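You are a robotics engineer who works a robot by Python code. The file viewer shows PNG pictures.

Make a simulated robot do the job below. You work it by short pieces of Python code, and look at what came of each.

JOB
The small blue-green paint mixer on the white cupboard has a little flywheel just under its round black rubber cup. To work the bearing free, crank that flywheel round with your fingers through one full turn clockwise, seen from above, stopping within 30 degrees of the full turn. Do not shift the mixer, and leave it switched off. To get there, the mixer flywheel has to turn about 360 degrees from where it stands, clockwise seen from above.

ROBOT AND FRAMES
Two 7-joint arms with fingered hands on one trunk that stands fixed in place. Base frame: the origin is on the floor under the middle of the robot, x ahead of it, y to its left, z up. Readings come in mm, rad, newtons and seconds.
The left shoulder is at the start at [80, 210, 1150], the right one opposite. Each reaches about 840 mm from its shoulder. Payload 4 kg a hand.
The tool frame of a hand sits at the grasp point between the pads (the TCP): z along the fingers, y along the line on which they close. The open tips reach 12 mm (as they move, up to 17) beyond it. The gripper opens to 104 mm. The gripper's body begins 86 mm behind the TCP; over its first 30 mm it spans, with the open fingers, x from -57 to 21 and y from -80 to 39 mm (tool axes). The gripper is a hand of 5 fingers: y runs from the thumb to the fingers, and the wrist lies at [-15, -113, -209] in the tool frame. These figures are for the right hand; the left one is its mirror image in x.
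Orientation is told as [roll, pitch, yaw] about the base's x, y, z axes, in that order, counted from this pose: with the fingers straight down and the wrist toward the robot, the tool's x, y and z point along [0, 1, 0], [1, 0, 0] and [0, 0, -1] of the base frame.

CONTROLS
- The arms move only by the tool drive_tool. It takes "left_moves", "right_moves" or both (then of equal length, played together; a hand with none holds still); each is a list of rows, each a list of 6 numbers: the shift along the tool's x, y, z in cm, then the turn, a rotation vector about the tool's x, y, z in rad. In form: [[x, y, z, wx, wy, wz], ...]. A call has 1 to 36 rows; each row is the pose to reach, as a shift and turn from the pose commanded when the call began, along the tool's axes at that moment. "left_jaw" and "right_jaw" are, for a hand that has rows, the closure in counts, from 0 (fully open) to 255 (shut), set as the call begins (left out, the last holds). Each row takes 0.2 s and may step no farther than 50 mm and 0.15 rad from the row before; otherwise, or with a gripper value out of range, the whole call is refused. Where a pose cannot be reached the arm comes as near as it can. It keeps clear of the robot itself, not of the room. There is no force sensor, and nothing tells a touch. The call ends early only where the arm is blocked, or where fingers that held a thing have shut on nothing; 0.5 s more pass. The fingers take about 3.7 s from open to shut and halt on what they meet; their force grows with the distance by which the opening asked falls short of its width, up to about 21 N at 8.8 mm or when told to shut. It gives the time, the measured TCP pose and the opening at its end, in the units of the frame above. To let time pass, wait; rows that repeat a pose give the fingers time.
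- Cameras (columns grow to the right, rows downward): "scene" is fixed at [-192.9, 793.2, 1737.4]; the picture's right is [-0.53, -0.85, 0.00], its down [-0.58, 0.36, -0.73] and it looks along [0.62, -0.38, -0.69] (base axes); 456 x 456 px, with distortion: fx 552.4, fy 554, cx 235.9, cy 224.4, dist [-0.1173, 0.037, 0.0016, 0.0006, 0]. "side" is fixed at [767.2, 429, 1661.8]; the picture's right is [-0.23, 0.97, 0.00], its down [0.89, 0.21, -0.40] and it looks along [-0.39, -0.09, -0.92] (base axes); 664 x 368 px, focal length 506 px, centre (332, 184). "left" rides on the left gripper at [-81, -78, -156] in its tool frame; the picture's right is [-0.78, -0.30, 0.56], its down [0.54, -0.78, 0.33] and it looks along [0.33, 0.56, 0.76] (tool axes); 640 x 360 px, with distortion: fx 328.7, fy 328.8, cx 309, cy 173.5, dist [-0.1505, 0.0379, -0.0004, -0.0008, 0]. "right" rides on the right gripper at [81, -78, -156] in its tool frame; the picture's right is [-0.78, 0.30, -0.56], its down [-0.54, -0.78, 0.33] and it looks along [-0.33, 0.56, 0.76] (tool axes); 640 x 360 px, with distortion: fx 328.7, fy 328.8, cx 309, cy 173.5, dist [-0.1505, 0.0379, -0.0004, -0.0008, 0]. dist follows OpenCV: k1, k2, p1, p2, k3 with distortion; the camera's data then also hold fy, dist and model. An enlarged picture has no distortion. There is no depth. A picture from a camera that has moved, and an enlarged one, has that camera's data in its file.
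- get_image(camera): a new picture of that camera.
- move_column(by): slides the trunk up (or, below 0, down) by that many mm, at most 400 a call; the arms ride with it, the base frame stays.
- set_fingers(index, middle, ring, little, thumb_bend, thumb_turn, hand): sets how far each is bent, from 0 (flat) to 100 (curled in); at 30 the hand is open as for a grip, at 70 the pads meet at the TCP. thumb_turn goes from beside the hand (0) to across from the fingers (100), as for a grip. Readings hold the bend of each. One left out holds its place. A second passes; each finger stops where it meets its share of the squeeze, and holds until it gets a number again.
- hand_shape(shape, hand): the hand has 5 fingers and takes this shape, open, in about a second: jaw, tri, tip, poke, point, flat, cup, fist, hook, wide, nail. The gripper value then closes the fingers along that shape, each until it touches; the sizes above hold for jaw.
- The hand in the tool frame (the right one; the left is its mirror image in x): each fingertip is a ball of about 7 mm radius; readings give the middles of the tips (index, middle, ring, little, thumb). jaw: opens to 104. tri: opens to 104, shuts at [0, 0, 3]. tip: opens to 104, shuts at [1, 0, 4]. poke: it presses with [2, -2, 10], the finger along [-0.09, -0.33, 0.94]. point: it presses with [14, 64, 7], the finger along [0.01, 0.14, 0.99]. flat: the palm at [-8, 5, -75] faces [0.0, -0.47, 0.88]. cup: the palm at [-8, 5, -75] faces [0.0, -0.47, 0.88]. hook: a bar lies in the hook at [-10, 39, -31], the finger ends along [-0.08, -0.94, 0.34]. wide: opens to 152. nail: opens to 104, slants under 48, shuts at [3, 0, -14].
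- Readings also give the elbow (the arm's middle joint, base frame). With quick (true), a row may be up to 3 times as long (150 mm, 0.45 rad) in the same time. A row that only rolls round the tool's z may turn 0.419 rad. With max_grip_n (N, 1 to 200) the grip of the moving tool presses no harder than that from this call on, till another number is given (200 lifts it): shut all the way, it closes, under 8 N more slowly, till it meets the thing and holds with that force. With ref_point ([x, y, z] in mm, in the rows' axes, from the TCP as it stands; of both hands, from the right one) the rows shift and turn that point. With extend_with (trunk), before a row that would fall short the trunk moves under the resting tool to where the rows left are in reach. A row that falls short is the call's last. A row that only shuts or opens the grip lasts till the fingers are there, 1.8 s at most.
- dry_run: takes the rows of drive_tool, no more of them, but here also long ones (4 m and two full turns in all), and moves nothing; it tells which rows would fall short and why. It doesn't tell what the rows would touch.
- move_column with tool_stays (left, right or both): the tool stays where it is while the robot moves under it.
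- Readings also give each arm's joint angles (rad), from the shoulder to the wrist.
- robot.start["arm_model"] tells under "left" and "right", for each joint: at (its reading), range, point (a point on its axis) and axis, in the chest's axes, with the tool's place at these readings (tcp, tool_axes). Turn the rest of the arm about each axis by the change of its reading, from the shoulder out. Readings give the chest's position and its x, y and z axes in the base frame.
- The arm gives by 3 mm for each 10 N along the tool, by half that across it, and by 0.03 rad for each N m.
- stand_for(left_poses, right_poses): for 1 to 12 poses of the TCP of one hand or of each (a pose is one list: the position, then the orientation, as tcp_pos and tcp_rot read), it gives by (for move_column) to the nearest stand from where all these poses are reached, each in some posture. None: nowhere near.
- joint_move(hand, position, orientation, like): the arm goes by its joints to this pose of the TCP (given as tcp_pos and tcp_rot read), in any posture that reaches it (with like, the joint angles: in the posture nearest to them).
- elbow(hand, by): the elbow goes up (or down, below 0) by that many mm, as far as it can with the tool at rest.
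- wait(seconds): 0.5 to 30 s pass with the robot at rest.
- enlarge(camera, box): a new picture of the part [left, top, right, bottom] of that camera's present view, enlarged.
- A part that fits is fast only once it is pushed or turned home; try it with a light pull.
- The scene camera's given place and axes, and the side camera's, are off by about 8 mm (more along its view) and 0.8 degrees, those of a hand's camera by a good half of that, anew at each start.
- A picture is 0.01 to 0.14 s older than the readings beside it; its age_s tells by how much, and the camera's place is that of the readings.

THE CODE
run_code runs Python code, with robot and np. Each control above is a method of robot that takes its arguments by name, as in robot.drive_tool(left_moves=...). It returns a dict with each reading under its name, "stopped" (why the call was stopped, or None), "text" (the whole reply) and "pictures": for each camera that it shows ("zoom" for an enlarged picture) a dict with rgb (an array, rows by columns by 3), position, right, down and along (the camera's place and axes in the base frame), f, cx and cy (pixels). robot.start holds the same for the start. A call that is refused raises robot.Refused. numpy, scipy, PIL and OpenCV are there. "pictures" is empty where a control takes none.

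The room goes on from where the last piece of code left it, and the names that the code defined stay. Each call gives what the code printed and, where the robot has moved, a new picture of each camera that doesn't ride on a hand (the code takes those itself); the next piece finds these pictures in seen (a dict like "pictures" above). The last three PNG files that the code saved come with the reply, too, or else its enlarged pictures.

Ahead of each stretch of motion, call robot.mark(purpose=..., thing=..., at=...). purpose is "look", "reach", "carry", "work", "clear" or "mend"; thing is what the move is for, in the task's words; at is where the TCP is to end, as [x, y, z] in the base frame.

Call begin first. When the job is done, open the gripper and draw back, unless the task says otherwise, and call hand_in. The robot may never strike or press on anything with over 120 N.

Request:
begin()

```text
The code runs in /workdir/runs/start0.
time: 0.0
left_tcp_pos: [288.0, 426.2, 1058.6]
left_tcp_rot: [0.0, 0.002, 0.002]
left_finger_gap: 103.7
left_shape: jaw
left_bend: [30.0, 30.0, 30.0, 30.0, 30.0, 97.0]
left_fingertips: [[-5.5, 57.6, 2.9], [11.2, 58.9, 3.7], [28.2, 59.8, -0.3], [42.4, 57.1, -19.3], [0.0, -58.6, 2.0]]
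left_joint angles: [-1.365, -1.161, 2.519, 2.063, 1.524, -1.932, 0.044]
left_elbow: [13.4, 470.7, 1014.5]
right_tcp_pos: [421.3, 78.5, 1017.7]
right_tcp_rot: [-0.001, 0.003, 0.0]
right_finger_gap: 103.6
right_shape: jaw
right_bend: [30.0, 30.0, 30.0, 30.0, 30.0, 97.0]
right_fingertips: [[5.7, 58.2, 3.1], [-11.3, 58.9, 4.2], [-27.7, 59.2, 0.5], [-43.3, 57.3, -19.2], [-0.6, -58.9, 2.3]]
right_joint angles: [-1.082, 0.949, 0.265, 1.719, -0.785, -2.012, 0.295]
right_elbow: [184.7, -2.3, 958.7]
trunk travel left (down, up): [-525.0, 315.0]
chest position: [2.0, 1.6, 1150.1]
chest axes: [[1.0, 0.0004, -0.0014], [-0.0004, 1.0, -0.002], [0.0014, 0.002, 1.0]]
at 0 s; pictures: scene, side
```

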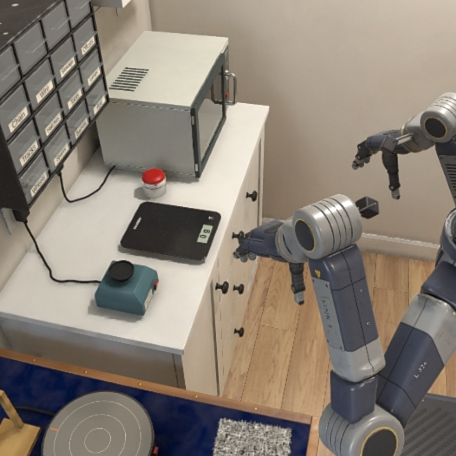

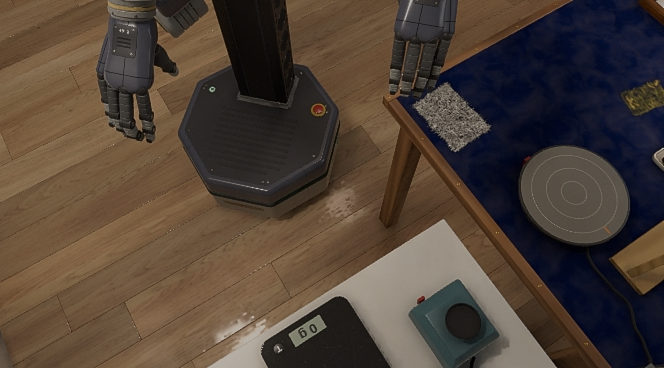

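```python
print({k:v for k,v in robot.start.items() if k not in('pictures','text')})
for c,p in robot.start['pictures'].items(): print(c,{k:v for k,v in p.items() if k!='rgb'})
a=robot.enlarge(camera='scene',box=[85,245,165,325])
b=robot.enlarge(camera='side',box=[400,268,510,368])
for r in (a,b):
    print({k:(v if k!='rgb' else v.shape) for k,v in r['pictures']['zoom'].items()})
```

```text
{'stopped': None, 'time': 0.0, 'left_tcp_pos': [288.0, 426.2, 1058.6], 'left_tcp_rot': [0.0, 0.002, 0.002], 'left_finger_gap': 103.7, 'left_shape': 'jaw', 'left_bend': [30.0, 30.0, 30.0, 30.0, 30.0, 97.0], 'left_fingertips': [[-5.5, 57.6, 2.9], [11.2, 58.9, 3.7], [28.2, 59.8, -0.3], [42.4, 57.1, -19.3], [0.0, -58.6, 2.0]], 'left_joint angles': [-1.365, -1.161, 2.519, 2.063, 1.524, -1.932, 0.044], 'left_elbow': [13.4, 470.7, 1014.5], 'right_tcp_pos': [421.3, 78.5, 1017.7], 'right_tcp_rot': [-0.001, 0.003, 0.0], 'right_finger_gap': 103.6, 'right_shape': 'jaw', 'right_bend': [30.0, 30.0, 30.0, 30.0, 30.0, 97.0], 'right_fingertips': [[5.7, 58.2, 3.1], [-11.3, 58.9, 4.2], [-27.7, 59.2, 0.5], [-43.3, 57.3, -19.2], [-0.6, -58.9, 2.3]], 'right_joint angles': [-1.082, 0.949, 0.265, 1.719, -0.785, -2.012, 0.295], 'right_elbow': [184.7, -2.3, 958.7], 'trunk travel left (down, up)': [-525.0, 315.0], 'chest position': [2.0, 1.6, 1150.1], 'chest axes': [[1.0, 0.0004, -0.0014], [-0.0004, 1.0, -0.002], [0.0014, 0.002, 1.0]], 'arm_model': {'left': {'at': [-1.36572, -1.16134, 2.51834, 2.06315, 1.52332, -1.93156, 0.04363], 'range': [[-1.8675, 1.8675], [-1.15192, 2.16421], [-2.56563, 2.56563], [0.03491, 2.56563], [-2.86234, 2.86234], [-2.00713, 2.00713], [-3.00197, 3.00197]], 'point': [[78.3, 207.6, 70.6], [78.4, 207.7, 0.6], [61.6, 288.6, -35.1], [12.4, 468.7, -133.3], [62.0, 444.7, -52.2], [170.7, 436.0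, 120.2], [212.9, 436.2, 64.4]], 'axis': [[-0.0014, -0.002, 1.0], [-0.979, -0.2037, -0.0018], [0.1863, -0.8989, 0.3966], [0.8431, -0.061, -0.5343], [-0.5326, 0.0426, -0.8453], [-0.0341, -0.999, -0.0288], [-0.6032, -0.0024, 0.7976]], 'slides': [False, False, False, False, False, False, False], 'tcp': [284.5, 421.6, -88.8], 'tool_axes': [[-0.0006, 1.0, 0.0025], [1.0, 0.0006, 0.0017], [0.0017, 0.0025, -1.0]]}, 'right': {'at': [-1.08176, 0.94998, 0.26529, 1.71845, -0.78575, -2.01184, 0.29514], 'range': [[-1.8675, 1.8675], [-1.15192, 2.16421], [-2.56563, 2.56563], [0.03491, 2.56563], [-2.86234, 2.86234], [-2.00713, 2.00713], [-3.00197, 3.00197]], 'point': [[78.3, -212.4, 69.8], [78.4, -212.3, -0.2], [112.8, -147.5, -52.4], [183.4, -3.9, -189.9], [215.8, 5.8, -97.8], [304.0, 59.1, 78.2], [346.2, 59.2, 22.4]], 'axis': [[0.0014, 0.002, -1.0], [0.8828, -0.4697, 0.0003], [0.3829, 0.7192, -0.5797], [0.7806, -0.5875, -0.2133], [0.4323, 0.261, 0.8632], [0.2324, -0.9571, 0.173], [0.6034, 0.0024, -0.7975]], 'slides': [False, False, False, False, False, False, False], 'tcp': [417.9, 74.7, -130.7], 'tool_axes': [[-0.0005, 1.0, 0.0027], [1.0, 0.0005, 0.002], [0.002, 0.0027, -1.0]]}}}
scene {'position': array([-192.9,  793.2, 1737.4]), 'right': array([-0.5251, -0.851 ,  0.    ]), 'down': array([-0.5832,  0.3598, -0.7283]), 'along': array([ 0.6198, -0.3824, -0.6852]), 'f': 552.4, 'cx': 235.9, 'cy': 224.4, 'fy': 554.0, 'dist': array([-0.1173,  0.037 ,  0.0016,  0.0006,  0.    ]), 'model': 'radial', 'age_s': 0.066}
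right {'position': array([ 344.3,  160.5, 1174.2]), 'right': array([ 0.297 , -0.7749,  0.5579]), 'down': array([-0.7771, -0.5357, -0.3305]), 'along': array([ 0.555 , -0.3353, -0.7612]), 'f': 328.7, 'cx': 309.0, 'cy': 173.5, 'fy': 328.8, 'dist': array([-0.1505,  0.0379, -0.0004, -0.0008,  0.    ]), 'model': 'radial', 'age_s': 0.069}
left {'position': array([ 210.5,  345.2, 1215.1]), 'right': array([-0.2965, -0.7775, -0.5546]), 'down': array([-0.7781,  0.5334, -0.3319]), 'along': array([ 0.5539,  0.3332, -0.7631]), 'f': 328.7, 'cx': 309.0, 'cy': 173.5, 'fy': 328.8, 'dist': array([-0.1505,  0.0379, -0.0004, -0.0008,  0.    ]), 'model': 'radial', 'age_s': 0.071}
side {'position': array([ 767.2,  429. , 1661.8]), 'right': array([-0.2304,  0.9731,  0.    ]), 'down': array([ 0.8934,  0.2115, -0.3963]), 'along': array([-0.3856, -0.0913, -0.9181]), 'f': 505.5, 'cx': 332.0, 'cy': 184.0, 'age_s': 0.08}
{'position': array([-192.9,  793.2, 1737.4]), 'right': array([-0.5251, -0.851 ,  0.    ]), 'down': array([-0.5832,  0.3598, -0.7283]), 'along': array([ 0.6198, -0.3824, -0.6852]), 'f': 3080.6, 'cx': 852.2, 'cy': -112.3, 'age_s': 0.066, 'rgb': (456, 456, 3)}
{'position': array([ 767.2,  429. , 1661.8]), 'right': array([-0.2304,  0.9731,  0.    ]), 'down': array([ 0.8934,  0.2115, -0.3963]), 'along': array([-0.3856, -0.0913, -0.9181]), 'f': 1860.4, 'cx': -120.6, 'cy': -309.1, 'age_s': 0.08, 'rgb': (368, 664, 3)}
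at 0 s; pictures: 002_zoom.png, 003_zoom.png
```

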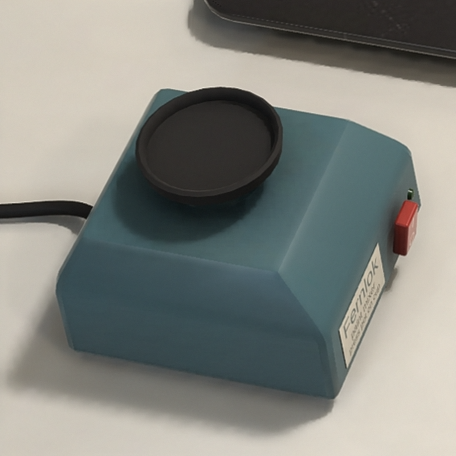

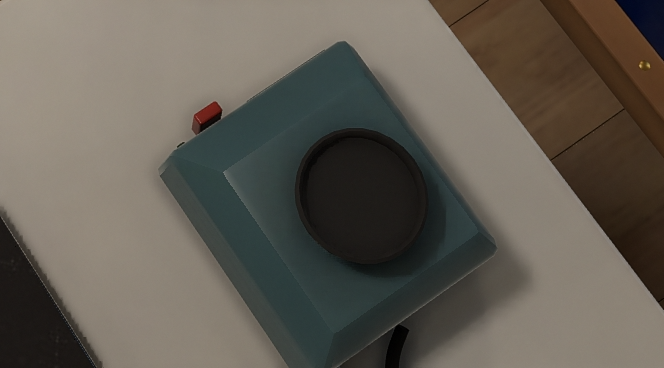

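```python
from PIL import Image
import cv2
def save(p,name,gamma=None,scale=1):
    im=p['rgb'] if isinstance(p,dict) else p
    im=np.asarray(im)
    if gamma: im=(255*(im/255.)**gamma).astype(np.uint8)
    if scale!=1: im=cv2.resize(im,None,fx=scale,fy=scale,interpolation=cv2.INTER_CUBIC)
    Image.fromarray(im).save(name)
l=robot.get_image(camera='left')['pictures']['left']
r=robot.get_image(camera='right')['pictures']['right']
save(np.vstack([l['rgb'],r['rgb']]),'h.png')
s1=robot.enlarge(camera='scene',box=[102,252,142,292])['pictures']['zoom']
save(s1,'s1.png',0.5,2)
s2=robot.enlarge(camera='side',box=[435,295,495,350])['pictures']['zoom']
save(s2,'s2.png',0.5,1.5)
```

```text
at 0 s; pictures: h.png, s1.png, s2.png
```

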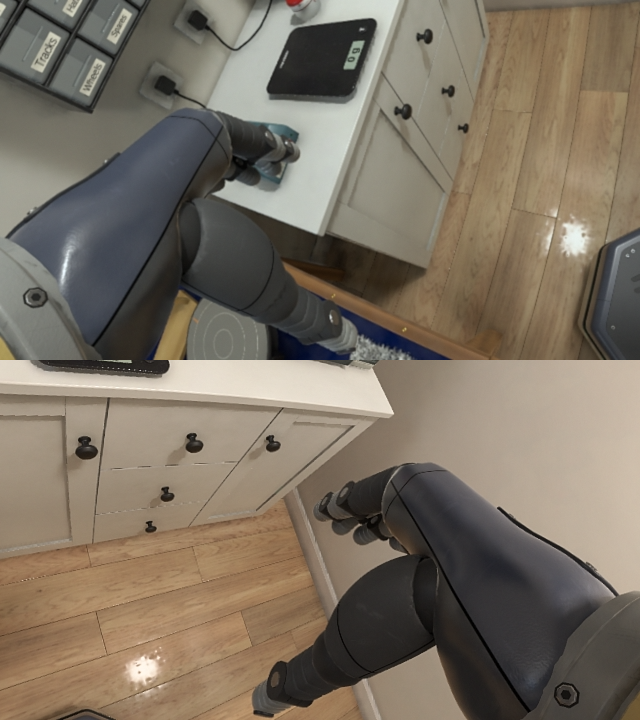

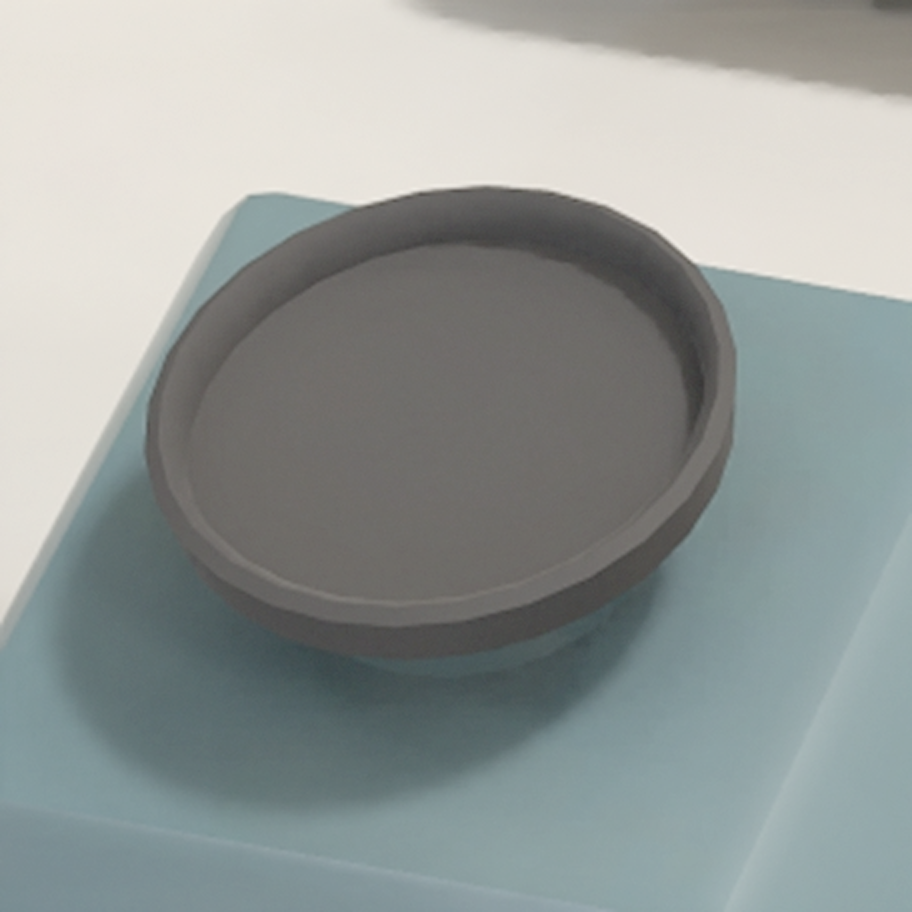

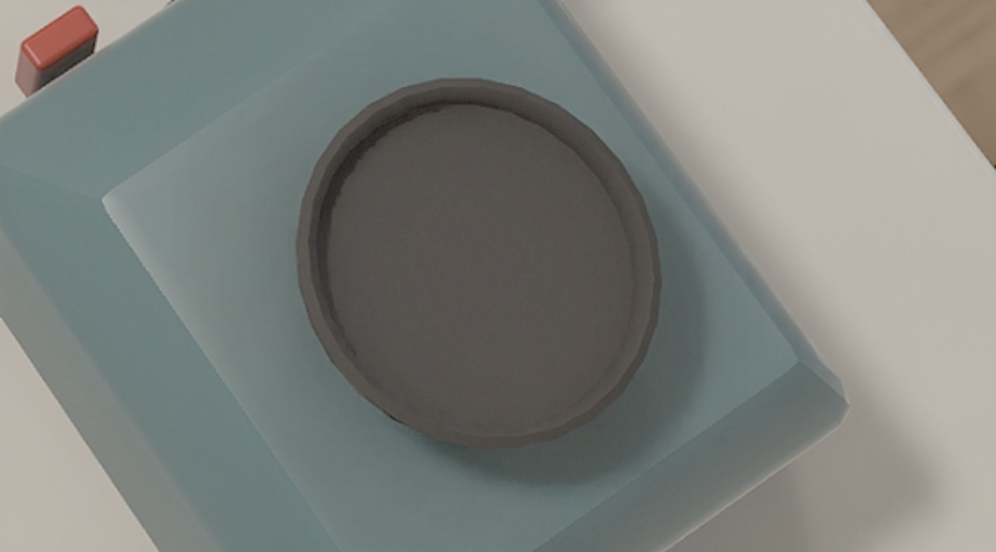

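```python
def ray(p,u,v):
    fx=p['f'];fy=p.get('fy',fx)
    if p.get('dist') is not None:
        K=np.array([[fx,0,p['cx']],[0,fy,p['cy']],[0,0,1.]])
        x,y=cv2.undistortPoints(np.array([[[u,v]]],float),K,np.array(p['dist']))[0,0]
    else: x,y=(u-p['cx'])/fx,(v-p['cy'])/fy
    d=x*np.array(p['right'])+y*np.array(p['down'])+np.array(p['along'])
    return np.array(p['position'],float),d/np.linalg.norm(d)
def proj(p,P):
    P=np.atleast_2d(P)-np.array(p['position'])
    c=np.stack([P@np.array(p['right']),P@np.array(p['down']),P@np.array(p['along'])],1)
    fx=p['f'];fy=p.get('fy',fx)
    K=np.array([[fx,0,p['cx']],[0,fy,p['cy']],[0,0,1.]])
    d=np.array(p['dist']) if p.get('dist') is not None else np.zeros(5)
    return cv2.projectPoints(c,np.zeros(3),np.zeros(3),K,d)[0][:,0]
def tri(*rays):
    A=np.zeros((3,3));b=np.zeros(3)
    for o,d in rays:
        M=np.eye(3)-np.outer(d,d);A+=M;b+=M@o
    X=np.linalg.solve(A,b)
    return X,[np.linalg.norm(np.cross(X-o,d)) for o,d in rays]
def onz(p,u,v,z):
    o,d=ray(p,u,v);return o+d*(z-o[2])/d[2]
np.set_printoptions(precision=2,suppress=True)
A=a['pictures']['zoom'];B=b['pictures']['zoom']
print('cup',tri(ray(s1,441/2,404/2),ray(s2,480/1.5,263/1.5)))
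print('topcorner front-left',tri(ray(A,348,120),ray(B,223,172)))
print('switch',tri(ray(A,408,212),ray(B,207,113)))
print('rear corner',tri(ray(A,80,237),ray(B,478,231)))
print('rear corner2',tri(ray(A,163,90),ray(B,333,333)))
print('front corner',tri(ray(A,411,152),ray(B,160,172)))
print('front corner2',tri(ray(A,328,343),ray(B,345,42)))
S=robot.start['pictures']
print('cupboard corner',tri(ray(S['scene'],183,350),ray(S['side'],444,220)))
print('cupboard corner',tri(ray(S['scene'],183,350),ray(S['side'],444,220),ray(l,322,231)))
z=robot.enlarge(camera='left',box=[230,110,330,190])['pictures']['zoom'];save(z,'z.png',0.7,1.5)
```

```text
cup (array([607.59, 593.37, 865.19]), [np.float64(5.7741025009569675), np.float64(5.774102500957027)])
topcorner front-left (array([607.38, 538.09, 845.1 ]), [np.float64(5.8075769843709155), np.float64(5.807576984370724)])
switch (array([577.21, 530.57, 815.2 ]), [np.float64(6.388520671950413), np.float64(6.388520671950334)])
rear corner (array([606.97, 648.34, 844.21]), [np.float64(4.971149874969805), np.float64(4.971149874970049)])
rear corner2 (array([661.73, 593.18, 844.24]), [np.float64(5.823859831516229), np.float64(5.823859831516151)])
front corner (array([607.4 , 514.86, 812.51]), [np.float64(6.238829676169406), np.float64(6.238829676169344)])
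front corner2 (array([531.67, 585.73, 818.96]), [np.float64(6.788253756927736), np.float64(6.788253756927718)])
cupboard corner (array([415.9 , 553.13, 776.83]), [np.float64(6.673351357179496), np.float64(6.6733513571791905)])
cupboard corner (array([417.71, 552.11, 777.51]), [np.float64(6.720737728912279), np.float64(7.148665945607454), np.float64(3.329357924228938)])
at 0 s; pictures: z.png
```

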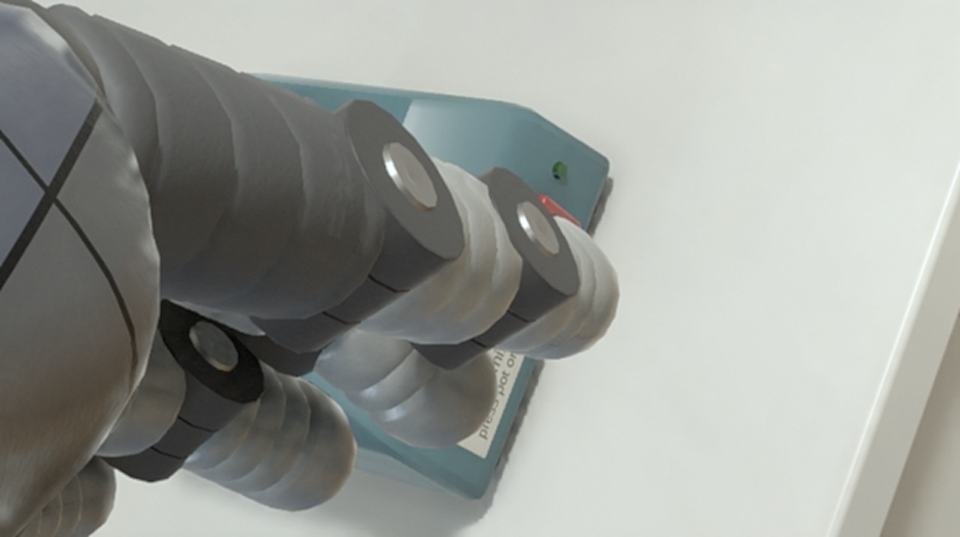

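```python
z=robot.enlarge(camera='scene',box=[135,275,165,315])['pictures']['zoom'];save(np.rot90(z['rgb'],-1),'z.png',0.9,2)
pts1=[(147,430),(160,360),(230,275),(350,210),(490,186),(600,203),(700,265),(736,350),(725,440),(690,500),(600,570),(500,608),(400,626),(300,615),(220,570),(170,510)]
pts2=[(297,250),(305,190),(340,130),(400,90),(460,78),(530,92),(600,140),(645,200),(661,280),(650,340),(610,395),(560,430)]
def circ(P):
    P=np.array(P)[:,:2];M=np.c_[2*P,np.ones(len(P))];s=np.linalg.lstsq(M,(P**2).sum(1),rcond=None)[0]
    r=np.sqrt(s[2]+s[0]**2+s[1]**2);return s[:2],r,np.std(np.linalg.norm(P-s[:2],axis=1))
print(circ([onz(s1,u/2,v/2,865) for u,v in pts1]))
print(circ([onz(s2,u/1.5,v/1.5,865) for u,v in pts2]))
for u,v in [(103,200),(798,360)]: print(onz(s2,u/1.5,v/1.5,844.5))
for u,v in [(223,172),(333,333),(478,231),(368,73)]: print(onz(B,u,v,844.5))
for u,v in [(348,120),(163,90),(80,237),(277,271)]: print(onz(A,u,v,844.5))
print('table corner',tri(ray(S['side'],385,98),ray(l,497,335)))
print('scale',tri(ray(S['scene'],205,264),ray(S['side'],343,294)))
for u,v in [(183,350),(268,107),(0,312),(100,150)]: print(onz(S['scene'],u,v,777))
save(S['scene'],'sc.png',None,2)
```

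```text
(array([605.24, 587.81]), np.float64(27.843481394765927), np.float64(0.26415788895259074))
(array([608.88, 598.56]), np.float64(27.432464822224656), np.float64(0.2813184823191011))
[609.55 544.08 844.5 ]
[608.77 653.41 844.5 ]
[609.34 543.61 844.5 ]
[663.82 598.64 844.5 ]
[608.69 653.04 844.5 ]
[552.45 598.84 844.5 ]
[605.47 532.63 844.5 ]
[658.53 588.09 844.5 ]
[604.08 644.01 844.5 ]
[549.76 587.49 844.5 ]
table corner (array([192.27, 396.19, 788.17]), [np.float64(7.0933664856643475), np.float64(7.093366485664297)])
scale (array([593.32, 401.27, 785.67]), [np.float64(7.205412049934151), np.float64(7.205412049933989)])
[413.37 546.95 777.  ]
[1100.46 -129.24  777.  ]
[710.58 850.77 777.  ]
[1165.8   433.24  777.  ]
at 0 s; pictures: z.png, sc.png
```

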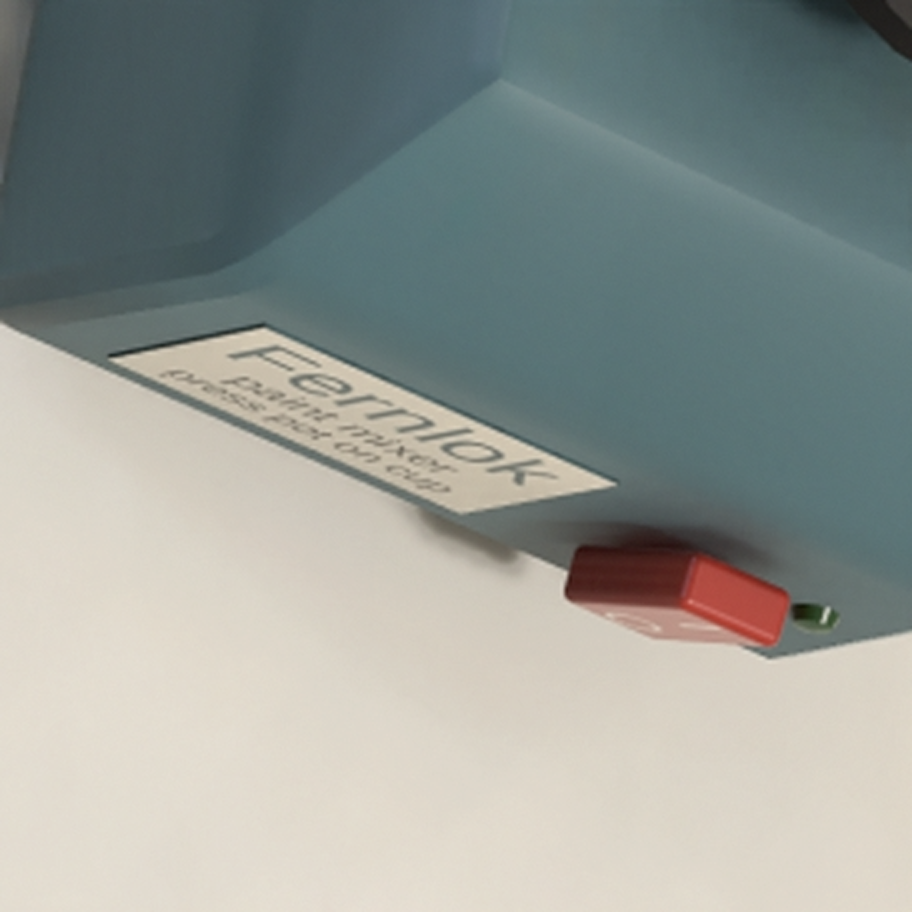

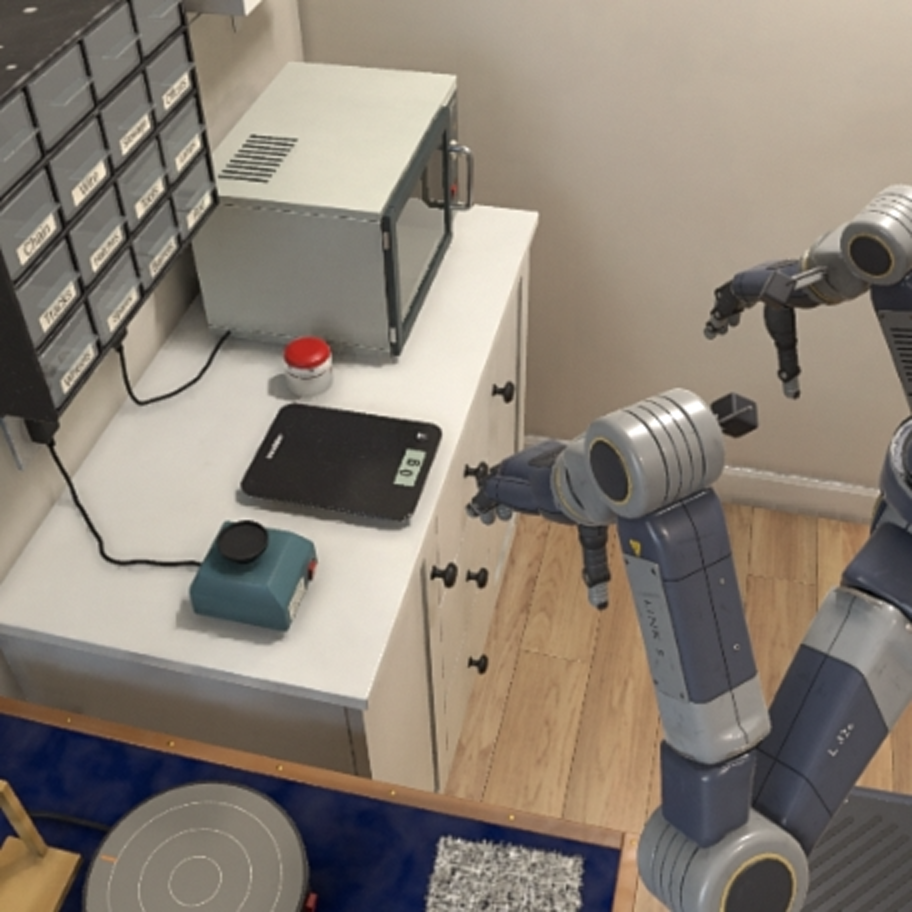

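```python
from scipy.spatial.transform import Rotation as Rot, Slerp
R0=np.array([[0,1,0],[1,0,0],[0,0,-1.]]).T
def Rof(rpy): return Rot.from_euler('xyz',rpy).as_matrix()@R0
def Rd(r,p,y): return Rof(np.radians([r,p,y]))
def rpy(R): return Rot.from_matrix(R@R0.T).as_euler('xyz')
st=robot.start
cmdP=np.array(st['left_tcp_pos']);cmdR=Rof(st['left_tcp_rot'])
def rows_of(poses,P=None,R=None):
    P=cmdP if P is None else P;R=cmdR if R is None else R
    return [list(map(float,np.r_[R.T@(p-P)/10,Rot.from_matrix(R.T@r).as_rotvec()])) for p,r in poses]
def line(P0,Ra,P1,Rb,step=30,ast=0.1,n=None,ease=True):
    P0=np.array(P0,float);P1=np.array(P1,float)
    ang=Rot.from_matrix(Ra.T@Rb).magnitude()
    if n is None: n=int(max(1,np.ceil(np.linalg.norm(P1-P0)/step),np.ceil(ang/ast)))
    s=Slerp([0,1],Rot.from_matrix([Ra,Rb]));out=[]
    for i in range(1,n+1):
        t=i/n
        if ease: t=min(1,0.5*t+0.5*(3*t*t-2*t**3))
        out.append((P0+(P1-P0)*t,s(t).as_matrix()))
    return out
def show(s):
    print({k:s[k] for k in s if k in('time','stopped','chest position') or k.startswith('left')})
def go(poses,**kw):
    global cmdP,cmdR,st
    st=robot.drive_tool(left_moves=rows_of(poses),**kw)
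    cmdP,cmdR=poses[-1][0].copy(),poses[-1][1].copy()
    show(st);print('cmd',cmdP,np.round(rpy(cmdR),3).tolist())
    return st
P1=np.array([480,490,872.]);R1=Rd(0,-55,56)
path=line(cmdP,cmdR,P1,R1)
print(robot.dry_run(left_moves=rows_of(path))['text'])
for yaw in (-20,-10,0,20,36,60,80,90,100):
    print(yaw,robot.stand_for(left_poses=[[607,593,862,0,0,float(np.radians(yaw))]])['text'])
```

```text
left hand would fall short: row 12 (row 12: the arm would meet the other arm; short by 5.0 mm and 0.017 rad; another posture of the arm reaches the last pose; with extend_with the robot looks for a place from which the rows are in reach)
left fingertips at the last pose, as now bent (base frame): [[504.0, 514.0, 919.0], [490.0, 525.0, 920.0], [475.0, 532.0, 923.0], [453.0, 526.0, 931.0], [461.0, 461.0, 824.0]]
-20 by: None
-10 by: None
0 by: None
20 by: -100.0
36 by: -100.0
60 by: -100.0
80 by: -100.0
90 by: None
100 by: None
at 0 s; pictures: scene, side
```

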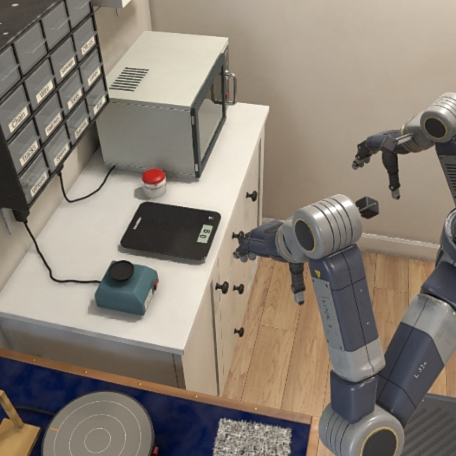

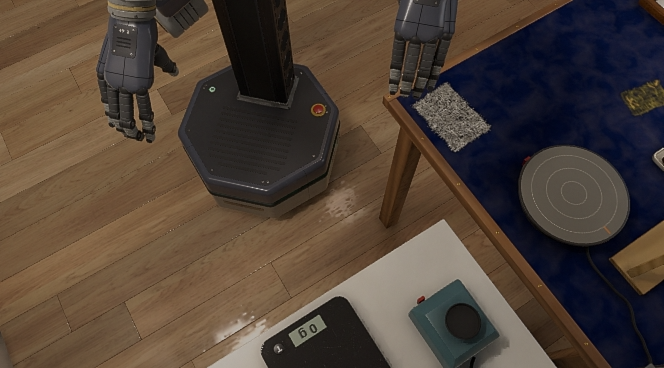

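```python
from scipy.optimize import least_squares
M=robot.start['arm_model']['left'];q0=np.array(M['at']);rng=np.array(M['range'])
PT=np.array(M['point']);AX=np.array(M['axis']);AX/=np.linalg.norm(AX,axis=1)[:,None]
CA=np.array(robot.start['chest axes']).T;CP=np.array(robot.start['chest position'])
def fk(q,dz=0):
    R=np.eye(3);t=np.zeros(3);pts=[]
    Rs=Rot.from_rotvec(AX*(np.array(q)-q0)[:,None]).as_matrix()
    for i in range(7):
        pts.append(R@PT[i]+t)
        t=t+R@(PT[i]-Rs[i]@PT[i]);R=R@Rs[i]
    c=CP+[0,0,dz]
    return CA@(R@np.array(M['tcp'])+t)+c,CA@R@np.array(M['tool_axes']).T,np.array(pts)@CA.T+c
def ik(P,R,qi,dz=0,w=0.5):
    lo,hi=rng[:,0]+.02,rng[:,1]-.02
    qi=np.clip(qi,lo+1e-3,hi-1e-3)
    def f(q):
        p,r,_=fk(q,dz);return np.r_[p-P,200*Rot.from_matrix(r@R.T).as_rotvec(),w*(q-qi)]
    s=least_squares(f,qi,bounds=(lo,hi),max_nfev=60)
    return s.x,np.linalg.norm(s.fun[:6])
print(fk(q0))
q=q0
for p,r_ in path:
    q,e=ik(p,r_,q);print(q,round(e,1),fk(q)[2][3],fk(q)[2][5])
q=np.array([0.7,0.6,0,1.3,0,-0.3,0])
q,e=ik(P1,R1,q);print(q,e,fk(q)[2][3])
print(np.linalg.norm(PT[3]-PT[1]),np.linalg.norm(PT[5]-PT[3]))
for dz in (0,-100):
  for yaw in range(-20,101,10):
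    q_,e=ik(np.array([607,593,862]),Rd(0,0,yaw),np.array([0.7,1.2,0,.5,0,-1,0]),dz);print(dz,yaw,q_,round(e,1))
```

```text
(array([ 286.21,  423.14, 1060.06]), array([[-0.,  1.,  0.],
       [ 1.,  0.,  0.],
       [ 0.,  0., -1.]]), array([[  80.32,  209.37, 1220.18],
       [  80.32,  209.33, 1150.17],
       [  63.44,  290.15, 1114.34],
       [  14.03,  470.04, 1015.85],
       [  63.75,  446.22, 1096.92],
       [ 172.69,  437.91, 1269.19],
       [ 214.82,  438.01, 1213.33]]))
[-1.36 -1.11  2.49  2.09  1.44 -1.89  0.04] 0.0 [  14.77  463.12 1002.86] [ 174.95  435.   1255.73]
[-1.35 -1.05  2.46  2.14  1.34 -1.83  0.04] 0.0 [ 13.7  453.01 987.1 ] [ 175.72  426.9  1239.01]
[-1.34 -0.97  2.41  2.19  1.21 -1.76  0.04] 0.0 [ 13.2  438.44 967.39] [ 177.86  416.82 1218.01]
[-1.33 -0.86  2.34  2.24  1.04 -1.67  0.04] 0.0 [ 13.9  417.93 944.07] [ 181.97  405.04 1193.02]
[-1.31 -0.73  2.24  2.29  0.84 -1.57  0.03] 0.0 [ 16.59 389.31 917.9 ] [ 188.6   391.99 1164.46]
[-1.29 -0.56  2.13  2.31  0.6  -1.44  0.01] 0.0 [ 22.44 349.78 890.69] [ 198.13  378.18 1133.  ]
[-1.26 -0.36  2.02  2.3   0.36 -1.28 -0.04] 0.0 [ 33.67 296.36 866.17] [ 210.72  364.24 1099.48]
[-1.24 -0.11  1.97  2.26  0.15 -1.08 -0.14] 0.0 [ 54.71 227.23 851.12] [ 226.23  350.78 1064.91]
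[-1.28  0.11  2.    2.19 -0.   -0.84 -0.21] 0.0 [ 74.77 164.72 852.88] [ 244.19  338.39 1030.43]
[-1.28  0.24  2.    2.09 -0.13 -0.6  -0.19] 0.0 [ 86.14 126.76 861.12] [263.81 327.51 997.21]
[-1.2   0.37  1.95  1.98 -0.25 -0.37 -0.17] 0.0 [104.94  95.84 872.83] [284.05 318.44 966.42]
[-1.1   0.48  1.92  1.87 -0.31 -0.17 -0.18] 0.0 [129.5   71.73 887.39] [303.64 311.28 939.15]
[-1.02  0.57  1.9   1.77 -0.34  0.   -0.21] 0.0 [152.05  57.96 900.48] [321.21 305.99 916.4 ]
[-0.95  0.62  1.89  1.68 -0.35  0.13 -0.24] 0.0 [169.01  52.21 909.65] [335.38 302.4  899.06]
[ 0.52 -0.02 -0.17  1.68 -1.5  -0.63  1.46] 0.01121408594156164 [ 56.95 199.8  850.56]
300.67625446649424 300.65001247297494
0 -20 [ 0.79  1.41  0.28  0.05  0.35 -1.2  -1.3 ] 10.4
0 -10 [ 0.77  1.37  0.24  0.13  0.33 -1.17 -1.12] 0.0
0 0 [ 0.74  1.23  0.13  0.41  0.36 -1.19 -0.87] 0.0
0 10 [ 0.72  1.15  0.07  0.56  0.31 -1.18 -0.63] 0.0
0 20 [ 0.7   1.1   0.03  0.66  0.22 -1.16 -0.4 ] 0.0
0 30 [ 0.68  1.06  0.    0.73  0.1  -1.15 -0.17] 0.0
0 40 [ 0.65  1.05 -0.01  0.75 -0.03 -1.16  0.06] 0.0
0 50 [ 0.62  1.05 -0.03  0.75 -0.15 -1.18  0.29] 0.0
0 60 [ 0.59  1.07 -0.05  0.71 -0.26 -1.21  0.52] 0.0
0 70 [ 0.56  1.11 -0.08  0.64 -0.35 -1.26  0.74] 0.0
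0 80 [ 0.54  1.17 -0.13  0.53 -0.4  -1.3   0.96] 0.0
0 90 [ 0.52  1.26 -0.19  0.35 -0.41 -1.33  1.18] 0.0
0 100 [ 0.48  1.41 -0.31  0.05 -0.34 -1.31  1.41] 1.6
-100 -20 [ 0.79  1.58  0.27  0.05  0.33 -1.35 -1.2 ] 7.1
-100 -10 [ 0.76  1.49  0.2   0.23  0.34 -1.36 -1.  ] 0.0
-100 0 [ 0.74  1.38  0.11  0.47  0.34 -1.37 -0.78] 0.0
-100 10 [ 0.72  1.3   0.06  0.61  0.28 -1.37 -0.56] 0.0
-100 20 [ 0.7   1.26  0.03  0.71  0.2  -1.36 -0.35] 0.0
-100 30 [ 0.68  1.23  0.    0.77  0.09 -1.35 -0.15] 0.0
-100 40 [ 0.65  1.21 -0.01  0.79 -0.02 -1.36  0.06] 0.0
-100 50 [ 0.62  1.21 -0.03  0.79 -0.14 -1.38  0.26] 0.0
-100 60 [ 0.59  1.23 -0.05  0.75 -0.24 -1.41  0.46] 0.0
-100 70 [ 0.56  1.27 -0.08  0.68 -0.33 -1.44  0.66] 0.0
-100 80 [ 0.54  1.32 -0.12  0.58 -0.38 -1.48  0.86] 0.0
-100 90 [ 0.52  1.4  -0.17  0.41 -0.4  -1.51  1.07] 0.0
-100 100 [ 0.49  1.54 -0.27  0.13 -0.35 -1.48  1.29] 0.0
at 0 s; pictures: none, as the robot has not moved
```

```python
P1=np.array([490,495,880.]);R1=Rd(0,-52,58)
for qi in ([1.3,0.4,-0.8,1.6,0,-0.4,0],[1.0,0.4,-0.5,1.6,-1,-0.4,1],[-0.2,0.3,1,1.6,-1,-0.4,1],[-0.6,0.4,1.5,1.6,0,-0.4,0]):
    q,e=ik(P1,R1,np.array(qi,float));print(q,round(e,2),fk(q)[2][3],fk(q)[2][5])
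    for t in np.linspace(0,1,9)[1:]:
        p,r_,pts=fk(q0+(q-q0)*t);print('   ',p,np.degrees(rpy(r_)),pts[3],pts[5])
```

```text
[ 1.19  0.08 -0.92  1.69 -1.3  -0.76  1.31] 0.01 [ 70.48 227.57 850.21] [352.92 303.96 919.36]
    [239.23 489.31 943.06] [-4.62 12.19 30.93] [-59.16 415.18 981.13] [ 165.32  482.08 1169.61]
    [170.85 501.01 821.48] [-0.46 21.57 55.42] [-100.65  343.12  950.8 ] [ 140.86  486.86 1057.57]
    [129.84 466.02 720.88] [ 5.68 24.64 71.85] [-108.17  269.67  923.84] [130.42 449.26 958.7 ]
    [146.98 422.52 656.79] [ 7.56 21.23 78.71] [-86.02 209.13 899.72] [153.54 390.67 892.97]
    [220.88 407.43 640.25] [ 4.02 11.25 78.51] [-43.66 172.21 878.8 ] [206.57 338.51 868.03]
    [323.91 432.02 680.62] [-1.91 -5.62 75.63] [  5.91 164.57 862.33] [269.56 308.3  877.03]
    [420.41 474.18 772.69] [ -5.98 -28.02  71.18] [ 48.25 185.52 852.17] [322.05 299.44 901.64]
    [490. 495. 880.] [  0. -52.  58.] [ 70.48 227.57 850.21] [352.92 303.96 919.36]
[ 0.9   0.06 -0.59  1.69 -1.32 -0.73  1.3 ] 0.0 [ 73.25 218.37 849.72] [352.92 303.96 919.35]
    [249.97 491.4  953.32] [-4.41  9.99 30.08] [-51.06 420.49 981.19] [ 168.89  480.29 1177.24]
    [190.14 516.06 839.88] [-0.54 17.58 54.08] [-90.04 356.35 950.76] [ 150.    489.53 1073.38]
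    [147.31 498.58 742.89] [ 5.61 19.42 70.44] [-100.59  289.73  923.89] [140.01 461.59 978.3 ]
    [152.06 466.28 677.49] [ 8.41 15.56 77.8 ] [-85.16 231.93 900.17] [156.22 410.93 909.35]
    [210.75 448.87 654.79] [ 6.22  6.27 78.08] [-50.06 192.12 879.81] [199.76 359.32 875.46]
    [306.05 459.06 685.14] [ 1.02 -8.79 74.91] [ -4.59 176.23 863.66] [257.66 322.83 874.71]
    [407.5  484.28 768.79] [ -3.47 -29.09  69.91] [ 40.23 186.01 853.11] [312.77 305.75 895.24]
    [490. 495. 880.] [  0. -52.  58.] [ 73.25 218.37 849.72] [352.92 303.96 919.35]
[-0.43  0.08  0.81  1.69 -1.37 -0.65  1.27] 0.0 [ 82.52 192.33 849.99] [352.92 303.96 919.35]
    [296.06 489.77 996.83] [-4.92  0.86 25.96] [-11.74 438.33 978.44] [ 182.47  471.03 1205.6 ]
    [283.83 545.54 923.98] [-4.5   1.66 47.52] [-28.46 400.45 945.13] [ 188.19  487.52 1134.52]
    [264.24 580.11 855.75] [-1.1  -0.7  63.35] [-34.94 359.08 916.3 ] [ 195.22  484.96 1063.17]
    [256.24 593.24 804.13] [ 2.27 -6.7  72.49] [-30.63 316.96 892.28] [208.59 464.49 999.04]
    [274.73 589.49 776.74] [  3.84 -15.38  75.2 ] [-15.67 276.84 873.35] [231.65 430.22 948.83]
    [325.22 572.21 778.57] [  3.22 -25.92  72.88] [  9.17 241.25 859.79] [265.1  388.05 917.53]
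    [401.97 541.34 813.12] [  1.14 -38.14  67.09] [ 42.53 212.46 851.9 ] [306.92 344.25 907.75]
    [490. 495. 880.] [  0. -52.  58.] [ 82.52 192.33 849.99] [352.92 303.96 919.35]
[-0.85  0.72  1.82  1.69 -0.32  0.06 -0.37] 0.0 [198.59  46.06 927.09] [352.93 303.95 919.39]
    [ 325.99  469.46 1024.72] [ -7.08 -10.91  12.91] [  6.13 428.27 957.9 ] [ 170.39  475.5  1205.25]
    [348.04 518.33 977.47] [-12.08 -18.05  26.73] [  7.42 375.27 910.26] [ 169.7   493.93 1133.81]
    [357.19 555.11 921.61] [-14.38 -22.59  39.21] [ 18.96 314.88 875.4 ] [ 174.83  492.1  1061.65]
    [363.11 571.42 866.98] [-13.92 -26.14  48.77] [ 40.82 251.35 855.08] [189.31 471.52 996.02]
    [375.86 566.97 825.82] [-11.39 -30.06  54.86] [ 72.04 188.97 850.3 ] [215.3  436.16 943.92]
    [402.01 547.51 809.3 ] [ -7.77 -35.28  57.8 ] [110.68 131.8  861.26] [252.99 391.86 911.31]
    [442.13 521.11 825.76] [ -3.84 -42.45  58.45] [153.99  83.28 887.32] [300.3  345.49 902.44]
    [490. 495. 880.] [ -0. -52.  58.] [198.59  46.06 927.09] [352.93 303.95 919.39]
at 0 s; pictures: none, as the robot has not moved
```

```python
Rs_=Rof(robot.start['left_tcp_rot']);Ps_=np.array(robot.start['left_tcp_pos'])
camT={k:Rs_.T@(np.array(l[k])-(Ps_ if k=='position' else 0)) for k in('position','right','down','along')}
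def camat(P,R):
    c=dict(l)
    for k in camT: c[k]=R@camT[k]+(P if k=='position' else 0)
    return c
for P,rp in [([480,520,875],(0,-50,45)),([480,530,875],(0,-50,50)),([490,540,875],(0,-52,50)),([470,520,872],(0,-52,52)),([490,515,875],(0,-52,55)),([500,535,880],(0,-55,52))]:
    P=np.array(P,float);R=Rd(*rp);c=camat(P,R);d=np.array([607,593,853])-c['position']
    print(P,rp,proj(c,[607,593,853]),np.linalg.norm(d),np.degrees(np.arcsin(d[2]/np.linalg.norm(d))))
    path=line(cmdP,cmdR,P,R)
    print(robot.dry_run(left_moves=rows_of(path))['text'])
```

```text
[480. 520. 875.] (0, -50, 45) [[389.05 171.16]] 320.42589549151035 -11.295974448779859
every row is in reach
left fingertips at the last pose, as now bent (base frame): [[511.0, 542.0, 919.0], [500.0, 555.0, 919.0], [486.0, 565.0, 922.0], [464.0, 564.0, 932.0], [453.0, 492.0, 830.0]]
[480. 530. 875.] (0, -50, 50) [[406.25 163.15]] 307.22557735491193 -11.788135517964077
every row is in reach
left fingertips at the last pose, as now bent (base frame): [[509.0, 555.0, 919.0], [497.0, 567.0, 919.0], [482.0, 576.0, 922.0], [460.0, 573.0, 932.0], [456.0, 500.0, 830.0]]
[490. 540. 875.] (0, -52, 50) [[408.41 171.38]] 293.67251133281997 -11.154063924601013
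every row is in reach
left fingertips at the last pose, as now bent (base frame): [[518.0, 563.0, 920.0], [506.0, 575.0, 921.0], [491.0, 584.0, 924.0], [469.0, 581.0, 933.0], [467.0, 512.0, 829.0]]
[470. 520. 872.] (0, -52, 52) [[412.48 158.66]] 318.16815798750815 -9.736970174100389
every row is in reach
left fingertips at the last pose, as now bent (base frame): [[497.0, 544.0, 917.0], [485.0, 556.0, 918.0], [470.0, 564.0, 921.0], [447.0, 560.0, 930.0], [448.0, 491.0, 826.0]]
[490. 515. 875.] (0, -52, 55) [[403.68 170.52]] 308.9377796094283 -10.596374698319398
left hand would fall short: row 13 (row 13: the arm would meet the other arm; short by 6.0 mm and 0.035 rad; another posture of the arm reaches the last pose; with extend_with the robot looks for a place from which the rows are in reach)
left fingertips at the last pose, as now bent (base frame): [[516.0, 541.0, 920.0], [502.0, 552.0, 921.0], [487.0, 559.0, 924.0], [465.0, 554.0, 933.0], [469.0, 485.0, 829.0]]
[500. 535. 880.] (0, -55, 52) [[408.62 187.44]] 291.026098214858 -10.453354956174262
every row is in reach
left fingertips at the last pose, as now bent (base frame): [[526.0, 558.0, 927.0], [513.0, 569.0, 928.0], [498.0, 578.0, 931.0], [476.0, 573.0, 939.0], [479.0, 508.0, 832.0]]
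at 0 s; pictures: scene, side
```

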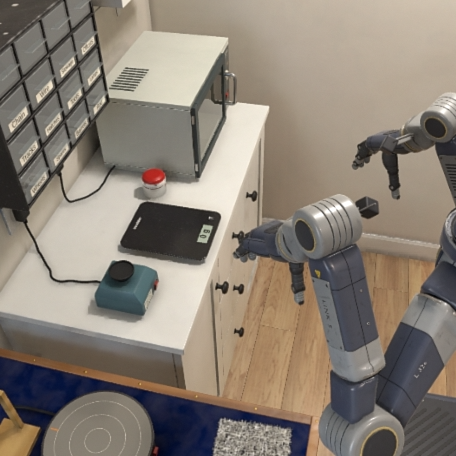

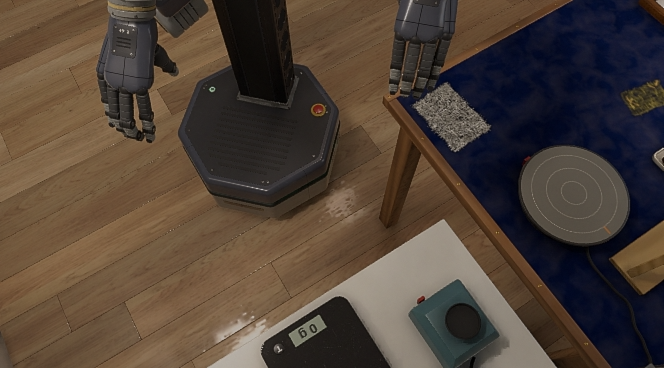

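```python
P=np.array([490,540,876.]);R=Rd(0,-52,47)
robot.mark(purpose='reach',thing='mixer flywheel',at=P.tolist())
go(line(cmdP,cmdR,P,R))
def zoom(cam,P,half,pic=None):
    p=pic or robot.get_image(camera=cam)['pictures'][cam]
    u,v=proj(p,P)[0];H,W=p['rgb'].shape[:2];hw=half*W/H
    u=np.clip(u,hw,W-hw);v=np.clip(v,half,H-half)
    return robot.enlarge(camera=cam,box=[int(round(x)) for x in(u-hw,v-half,u+hw,v+half)])['pictures']['zoom']
l1=robot.get_image(camera='left')['pictures']['left'];save(l1,'l1.png')
z1=zoom('left',[607,593,830],80,l1);save(z1,'z1.png',0.7,1.5)
z2=zoom('left',[607,593,853],28,l1);save(z2,'z2.png',0.6,2)
```

```text
{'stopped': None, 'time': 3.9, 'left_tcp_pos': [489.4, 538.4, 879.3], 'left_tcp_rot': [-0.001, -0.91, 0.82], 'left_finger_gap': 103.7, 'left_shape': 'jaw', 'left_bend': [30.0, 30.0, 30.0, 30.0, 30.0, 97.0], 'left_fingertips': [[-5.5, 57.6, 2.9], [11.2, 58.9, 3.7], [28.2, 59.8, -0.3], [42.4, 57.1, -19.3], [0.0, -58.6, 2.0]], 'left_joint angles': [-1.583, -0.094, 2.126, 1.682, -0.955, -0.335, 1.016], 'left_elbow': [63.7, 227.3, 851.3], "left joints allow a turn about the tool's z of": [0.0, -0.873], 'chest position': [1.1, 1.6, 1150.1]}
cmd [490. 540. 876.] [0.0, -0.908, 0.82]
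at 4 s; pictures: scene, side, l1.png, z1.png, z2.png
```

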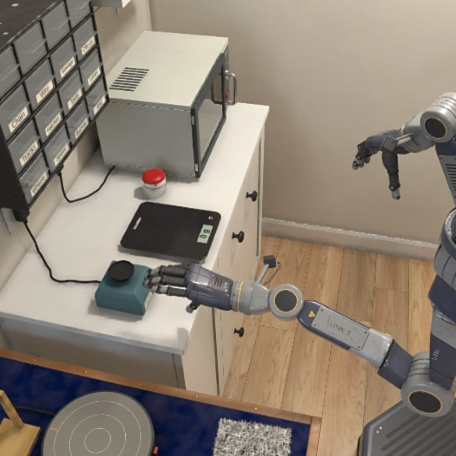

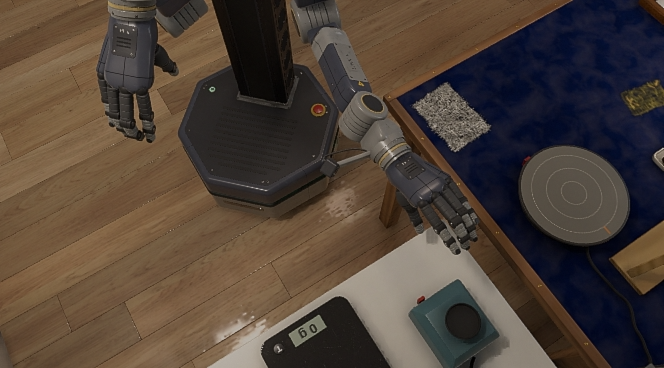

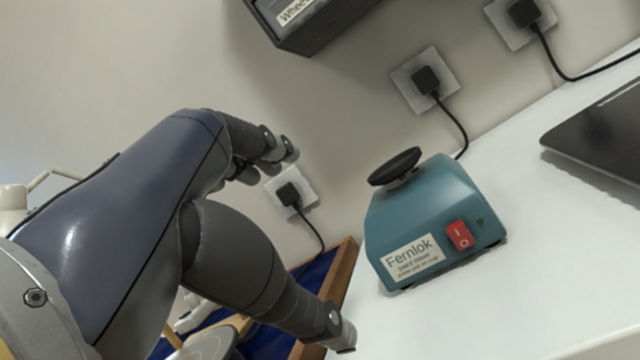

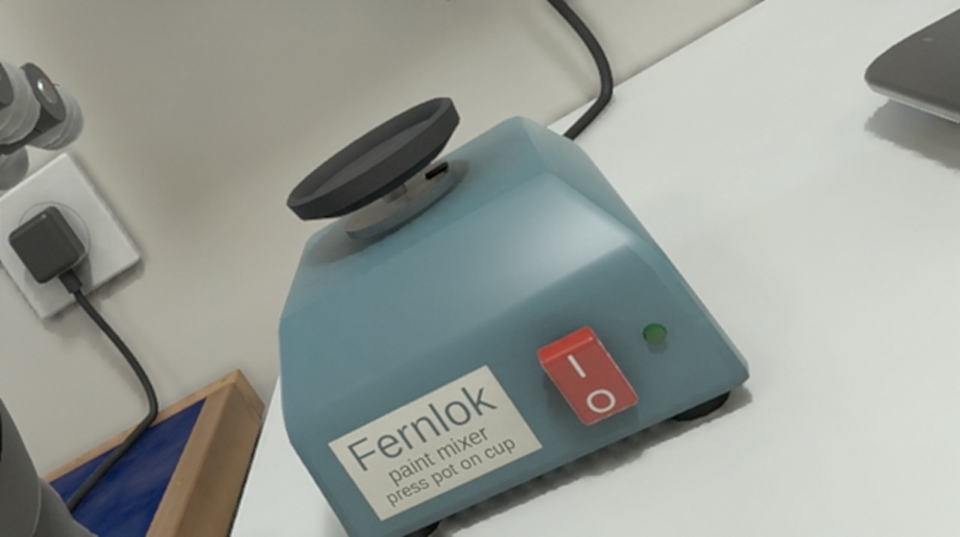

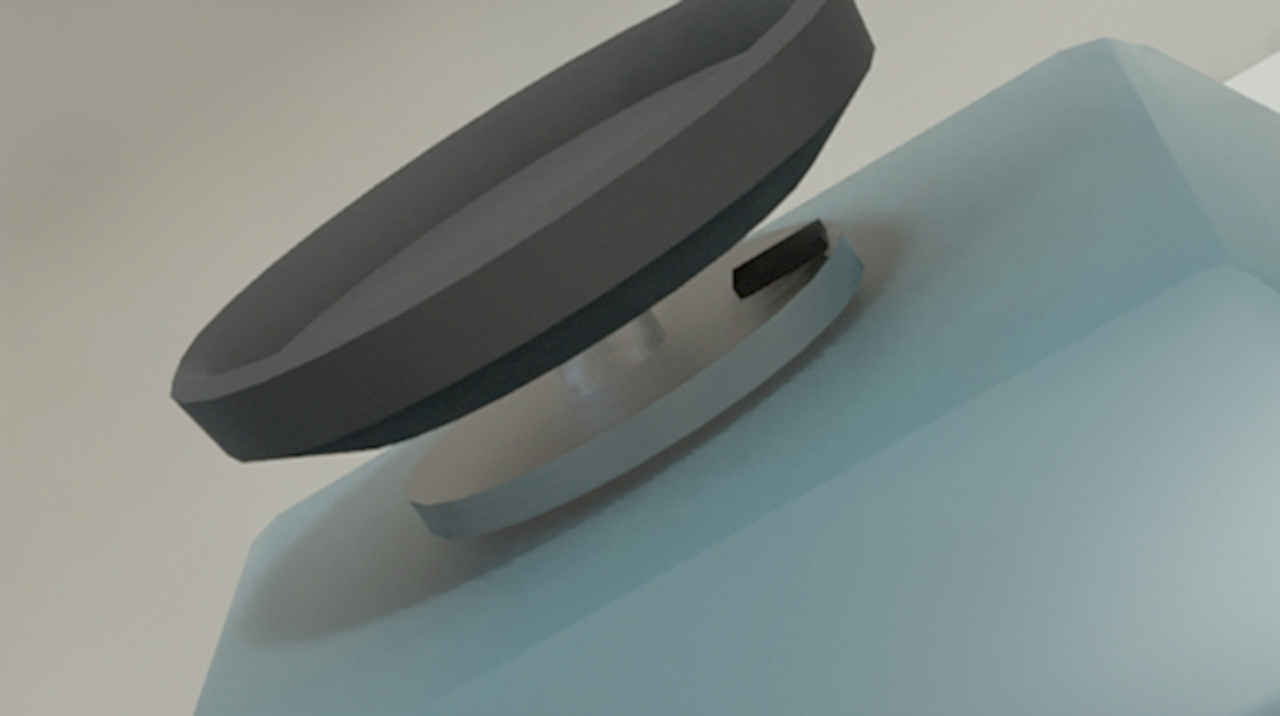

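```python
def level(p,C,ppm=12,W=1100,H=600,up=(0,0,1)):
    o=np.array(p['position'],float);al=np.array(C,float)-o;D=np.linalg.norm(al);al/=D
    ri=np.cross(al,up);ri/=np.linalg.norm(ri);do=np.cross(al,ri)
    q=dict(position=o,along=al,right=ri,down=do,f=ppm*D,cx=W/2,cy=H/2)
    K=np.array([[p['f'],0,p['cx']],[0,p.get('fy',p['f']),p['cy']],[0,0,1]]);Kq=np.array([[q['f'],0,W/2],[0,q['f'],H/2],[0,0,1]])
    Hm=Kq@np.array([ri,do,al])@np.linalg.inv(np.array([p['right'],p['down'],p['along']]))@np.linalg.inv(K)
    q['rgb']=cv2.warpPerspective(np.asarray(p['rgb']),Hm,(W,H),flags=cv2.INTER_CUBIC);return q
z3=zoom('left',[607,593,856],40,l1)
v3=level(z3,[607,593,853]);save(v3,'v3.png',0.6)
print({k:v for k,v in v3.items() if k!='rgb'})
s3=robot.enlarge(camera='scene',box=[100,235,200,335])['pictures']['zoom'];save(s3,'s3.png',0.7,2)
s4=robot.enlarge(camera='side',box=[385,190,505,260])['pictures']['zoom'];save(s4,'s4.png',0.7,1.5)
def tips(s): return np.array(s['left_fingertips'])@Rof(s['left_tcp_rot']).T+s['left_tcp_pos']
st1=st
print(proj(s3,tips(st))*2,proj(s4,tips(st))*1.5,proj(l1,tips(st)))
```

```text
{'position': array([432.4, 356.9, 913.1]), 'along': array([ 0.58,  0.79, -0.2 ]), 'right': array([ 0.8 , -0.59,  0.  ]), 'down': array([-0.12, -0.16, -0.98]), 'f': np.float64(3596.806183268707), 'cx': 550.0, 'cy': 300.0}
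[[426.17 340.29]
 [395.42 394.24]
 [380.05 445.29]
 [428.83 478.28]
 [764.24 670.6 ]] [[584.09 472.38]
 [657.27 430.89]
 [721.11 368.  ]
 [734.87 244.58]
 [300.21 308.14]] [[291.84 155.43]
 [273.9  167.7 ]
 [252.36 177.73]
 [219.32 182.9 ]
 [344.83 333.92]]
at 4 s; pictures: v3.png, s3.png, s4.png
```

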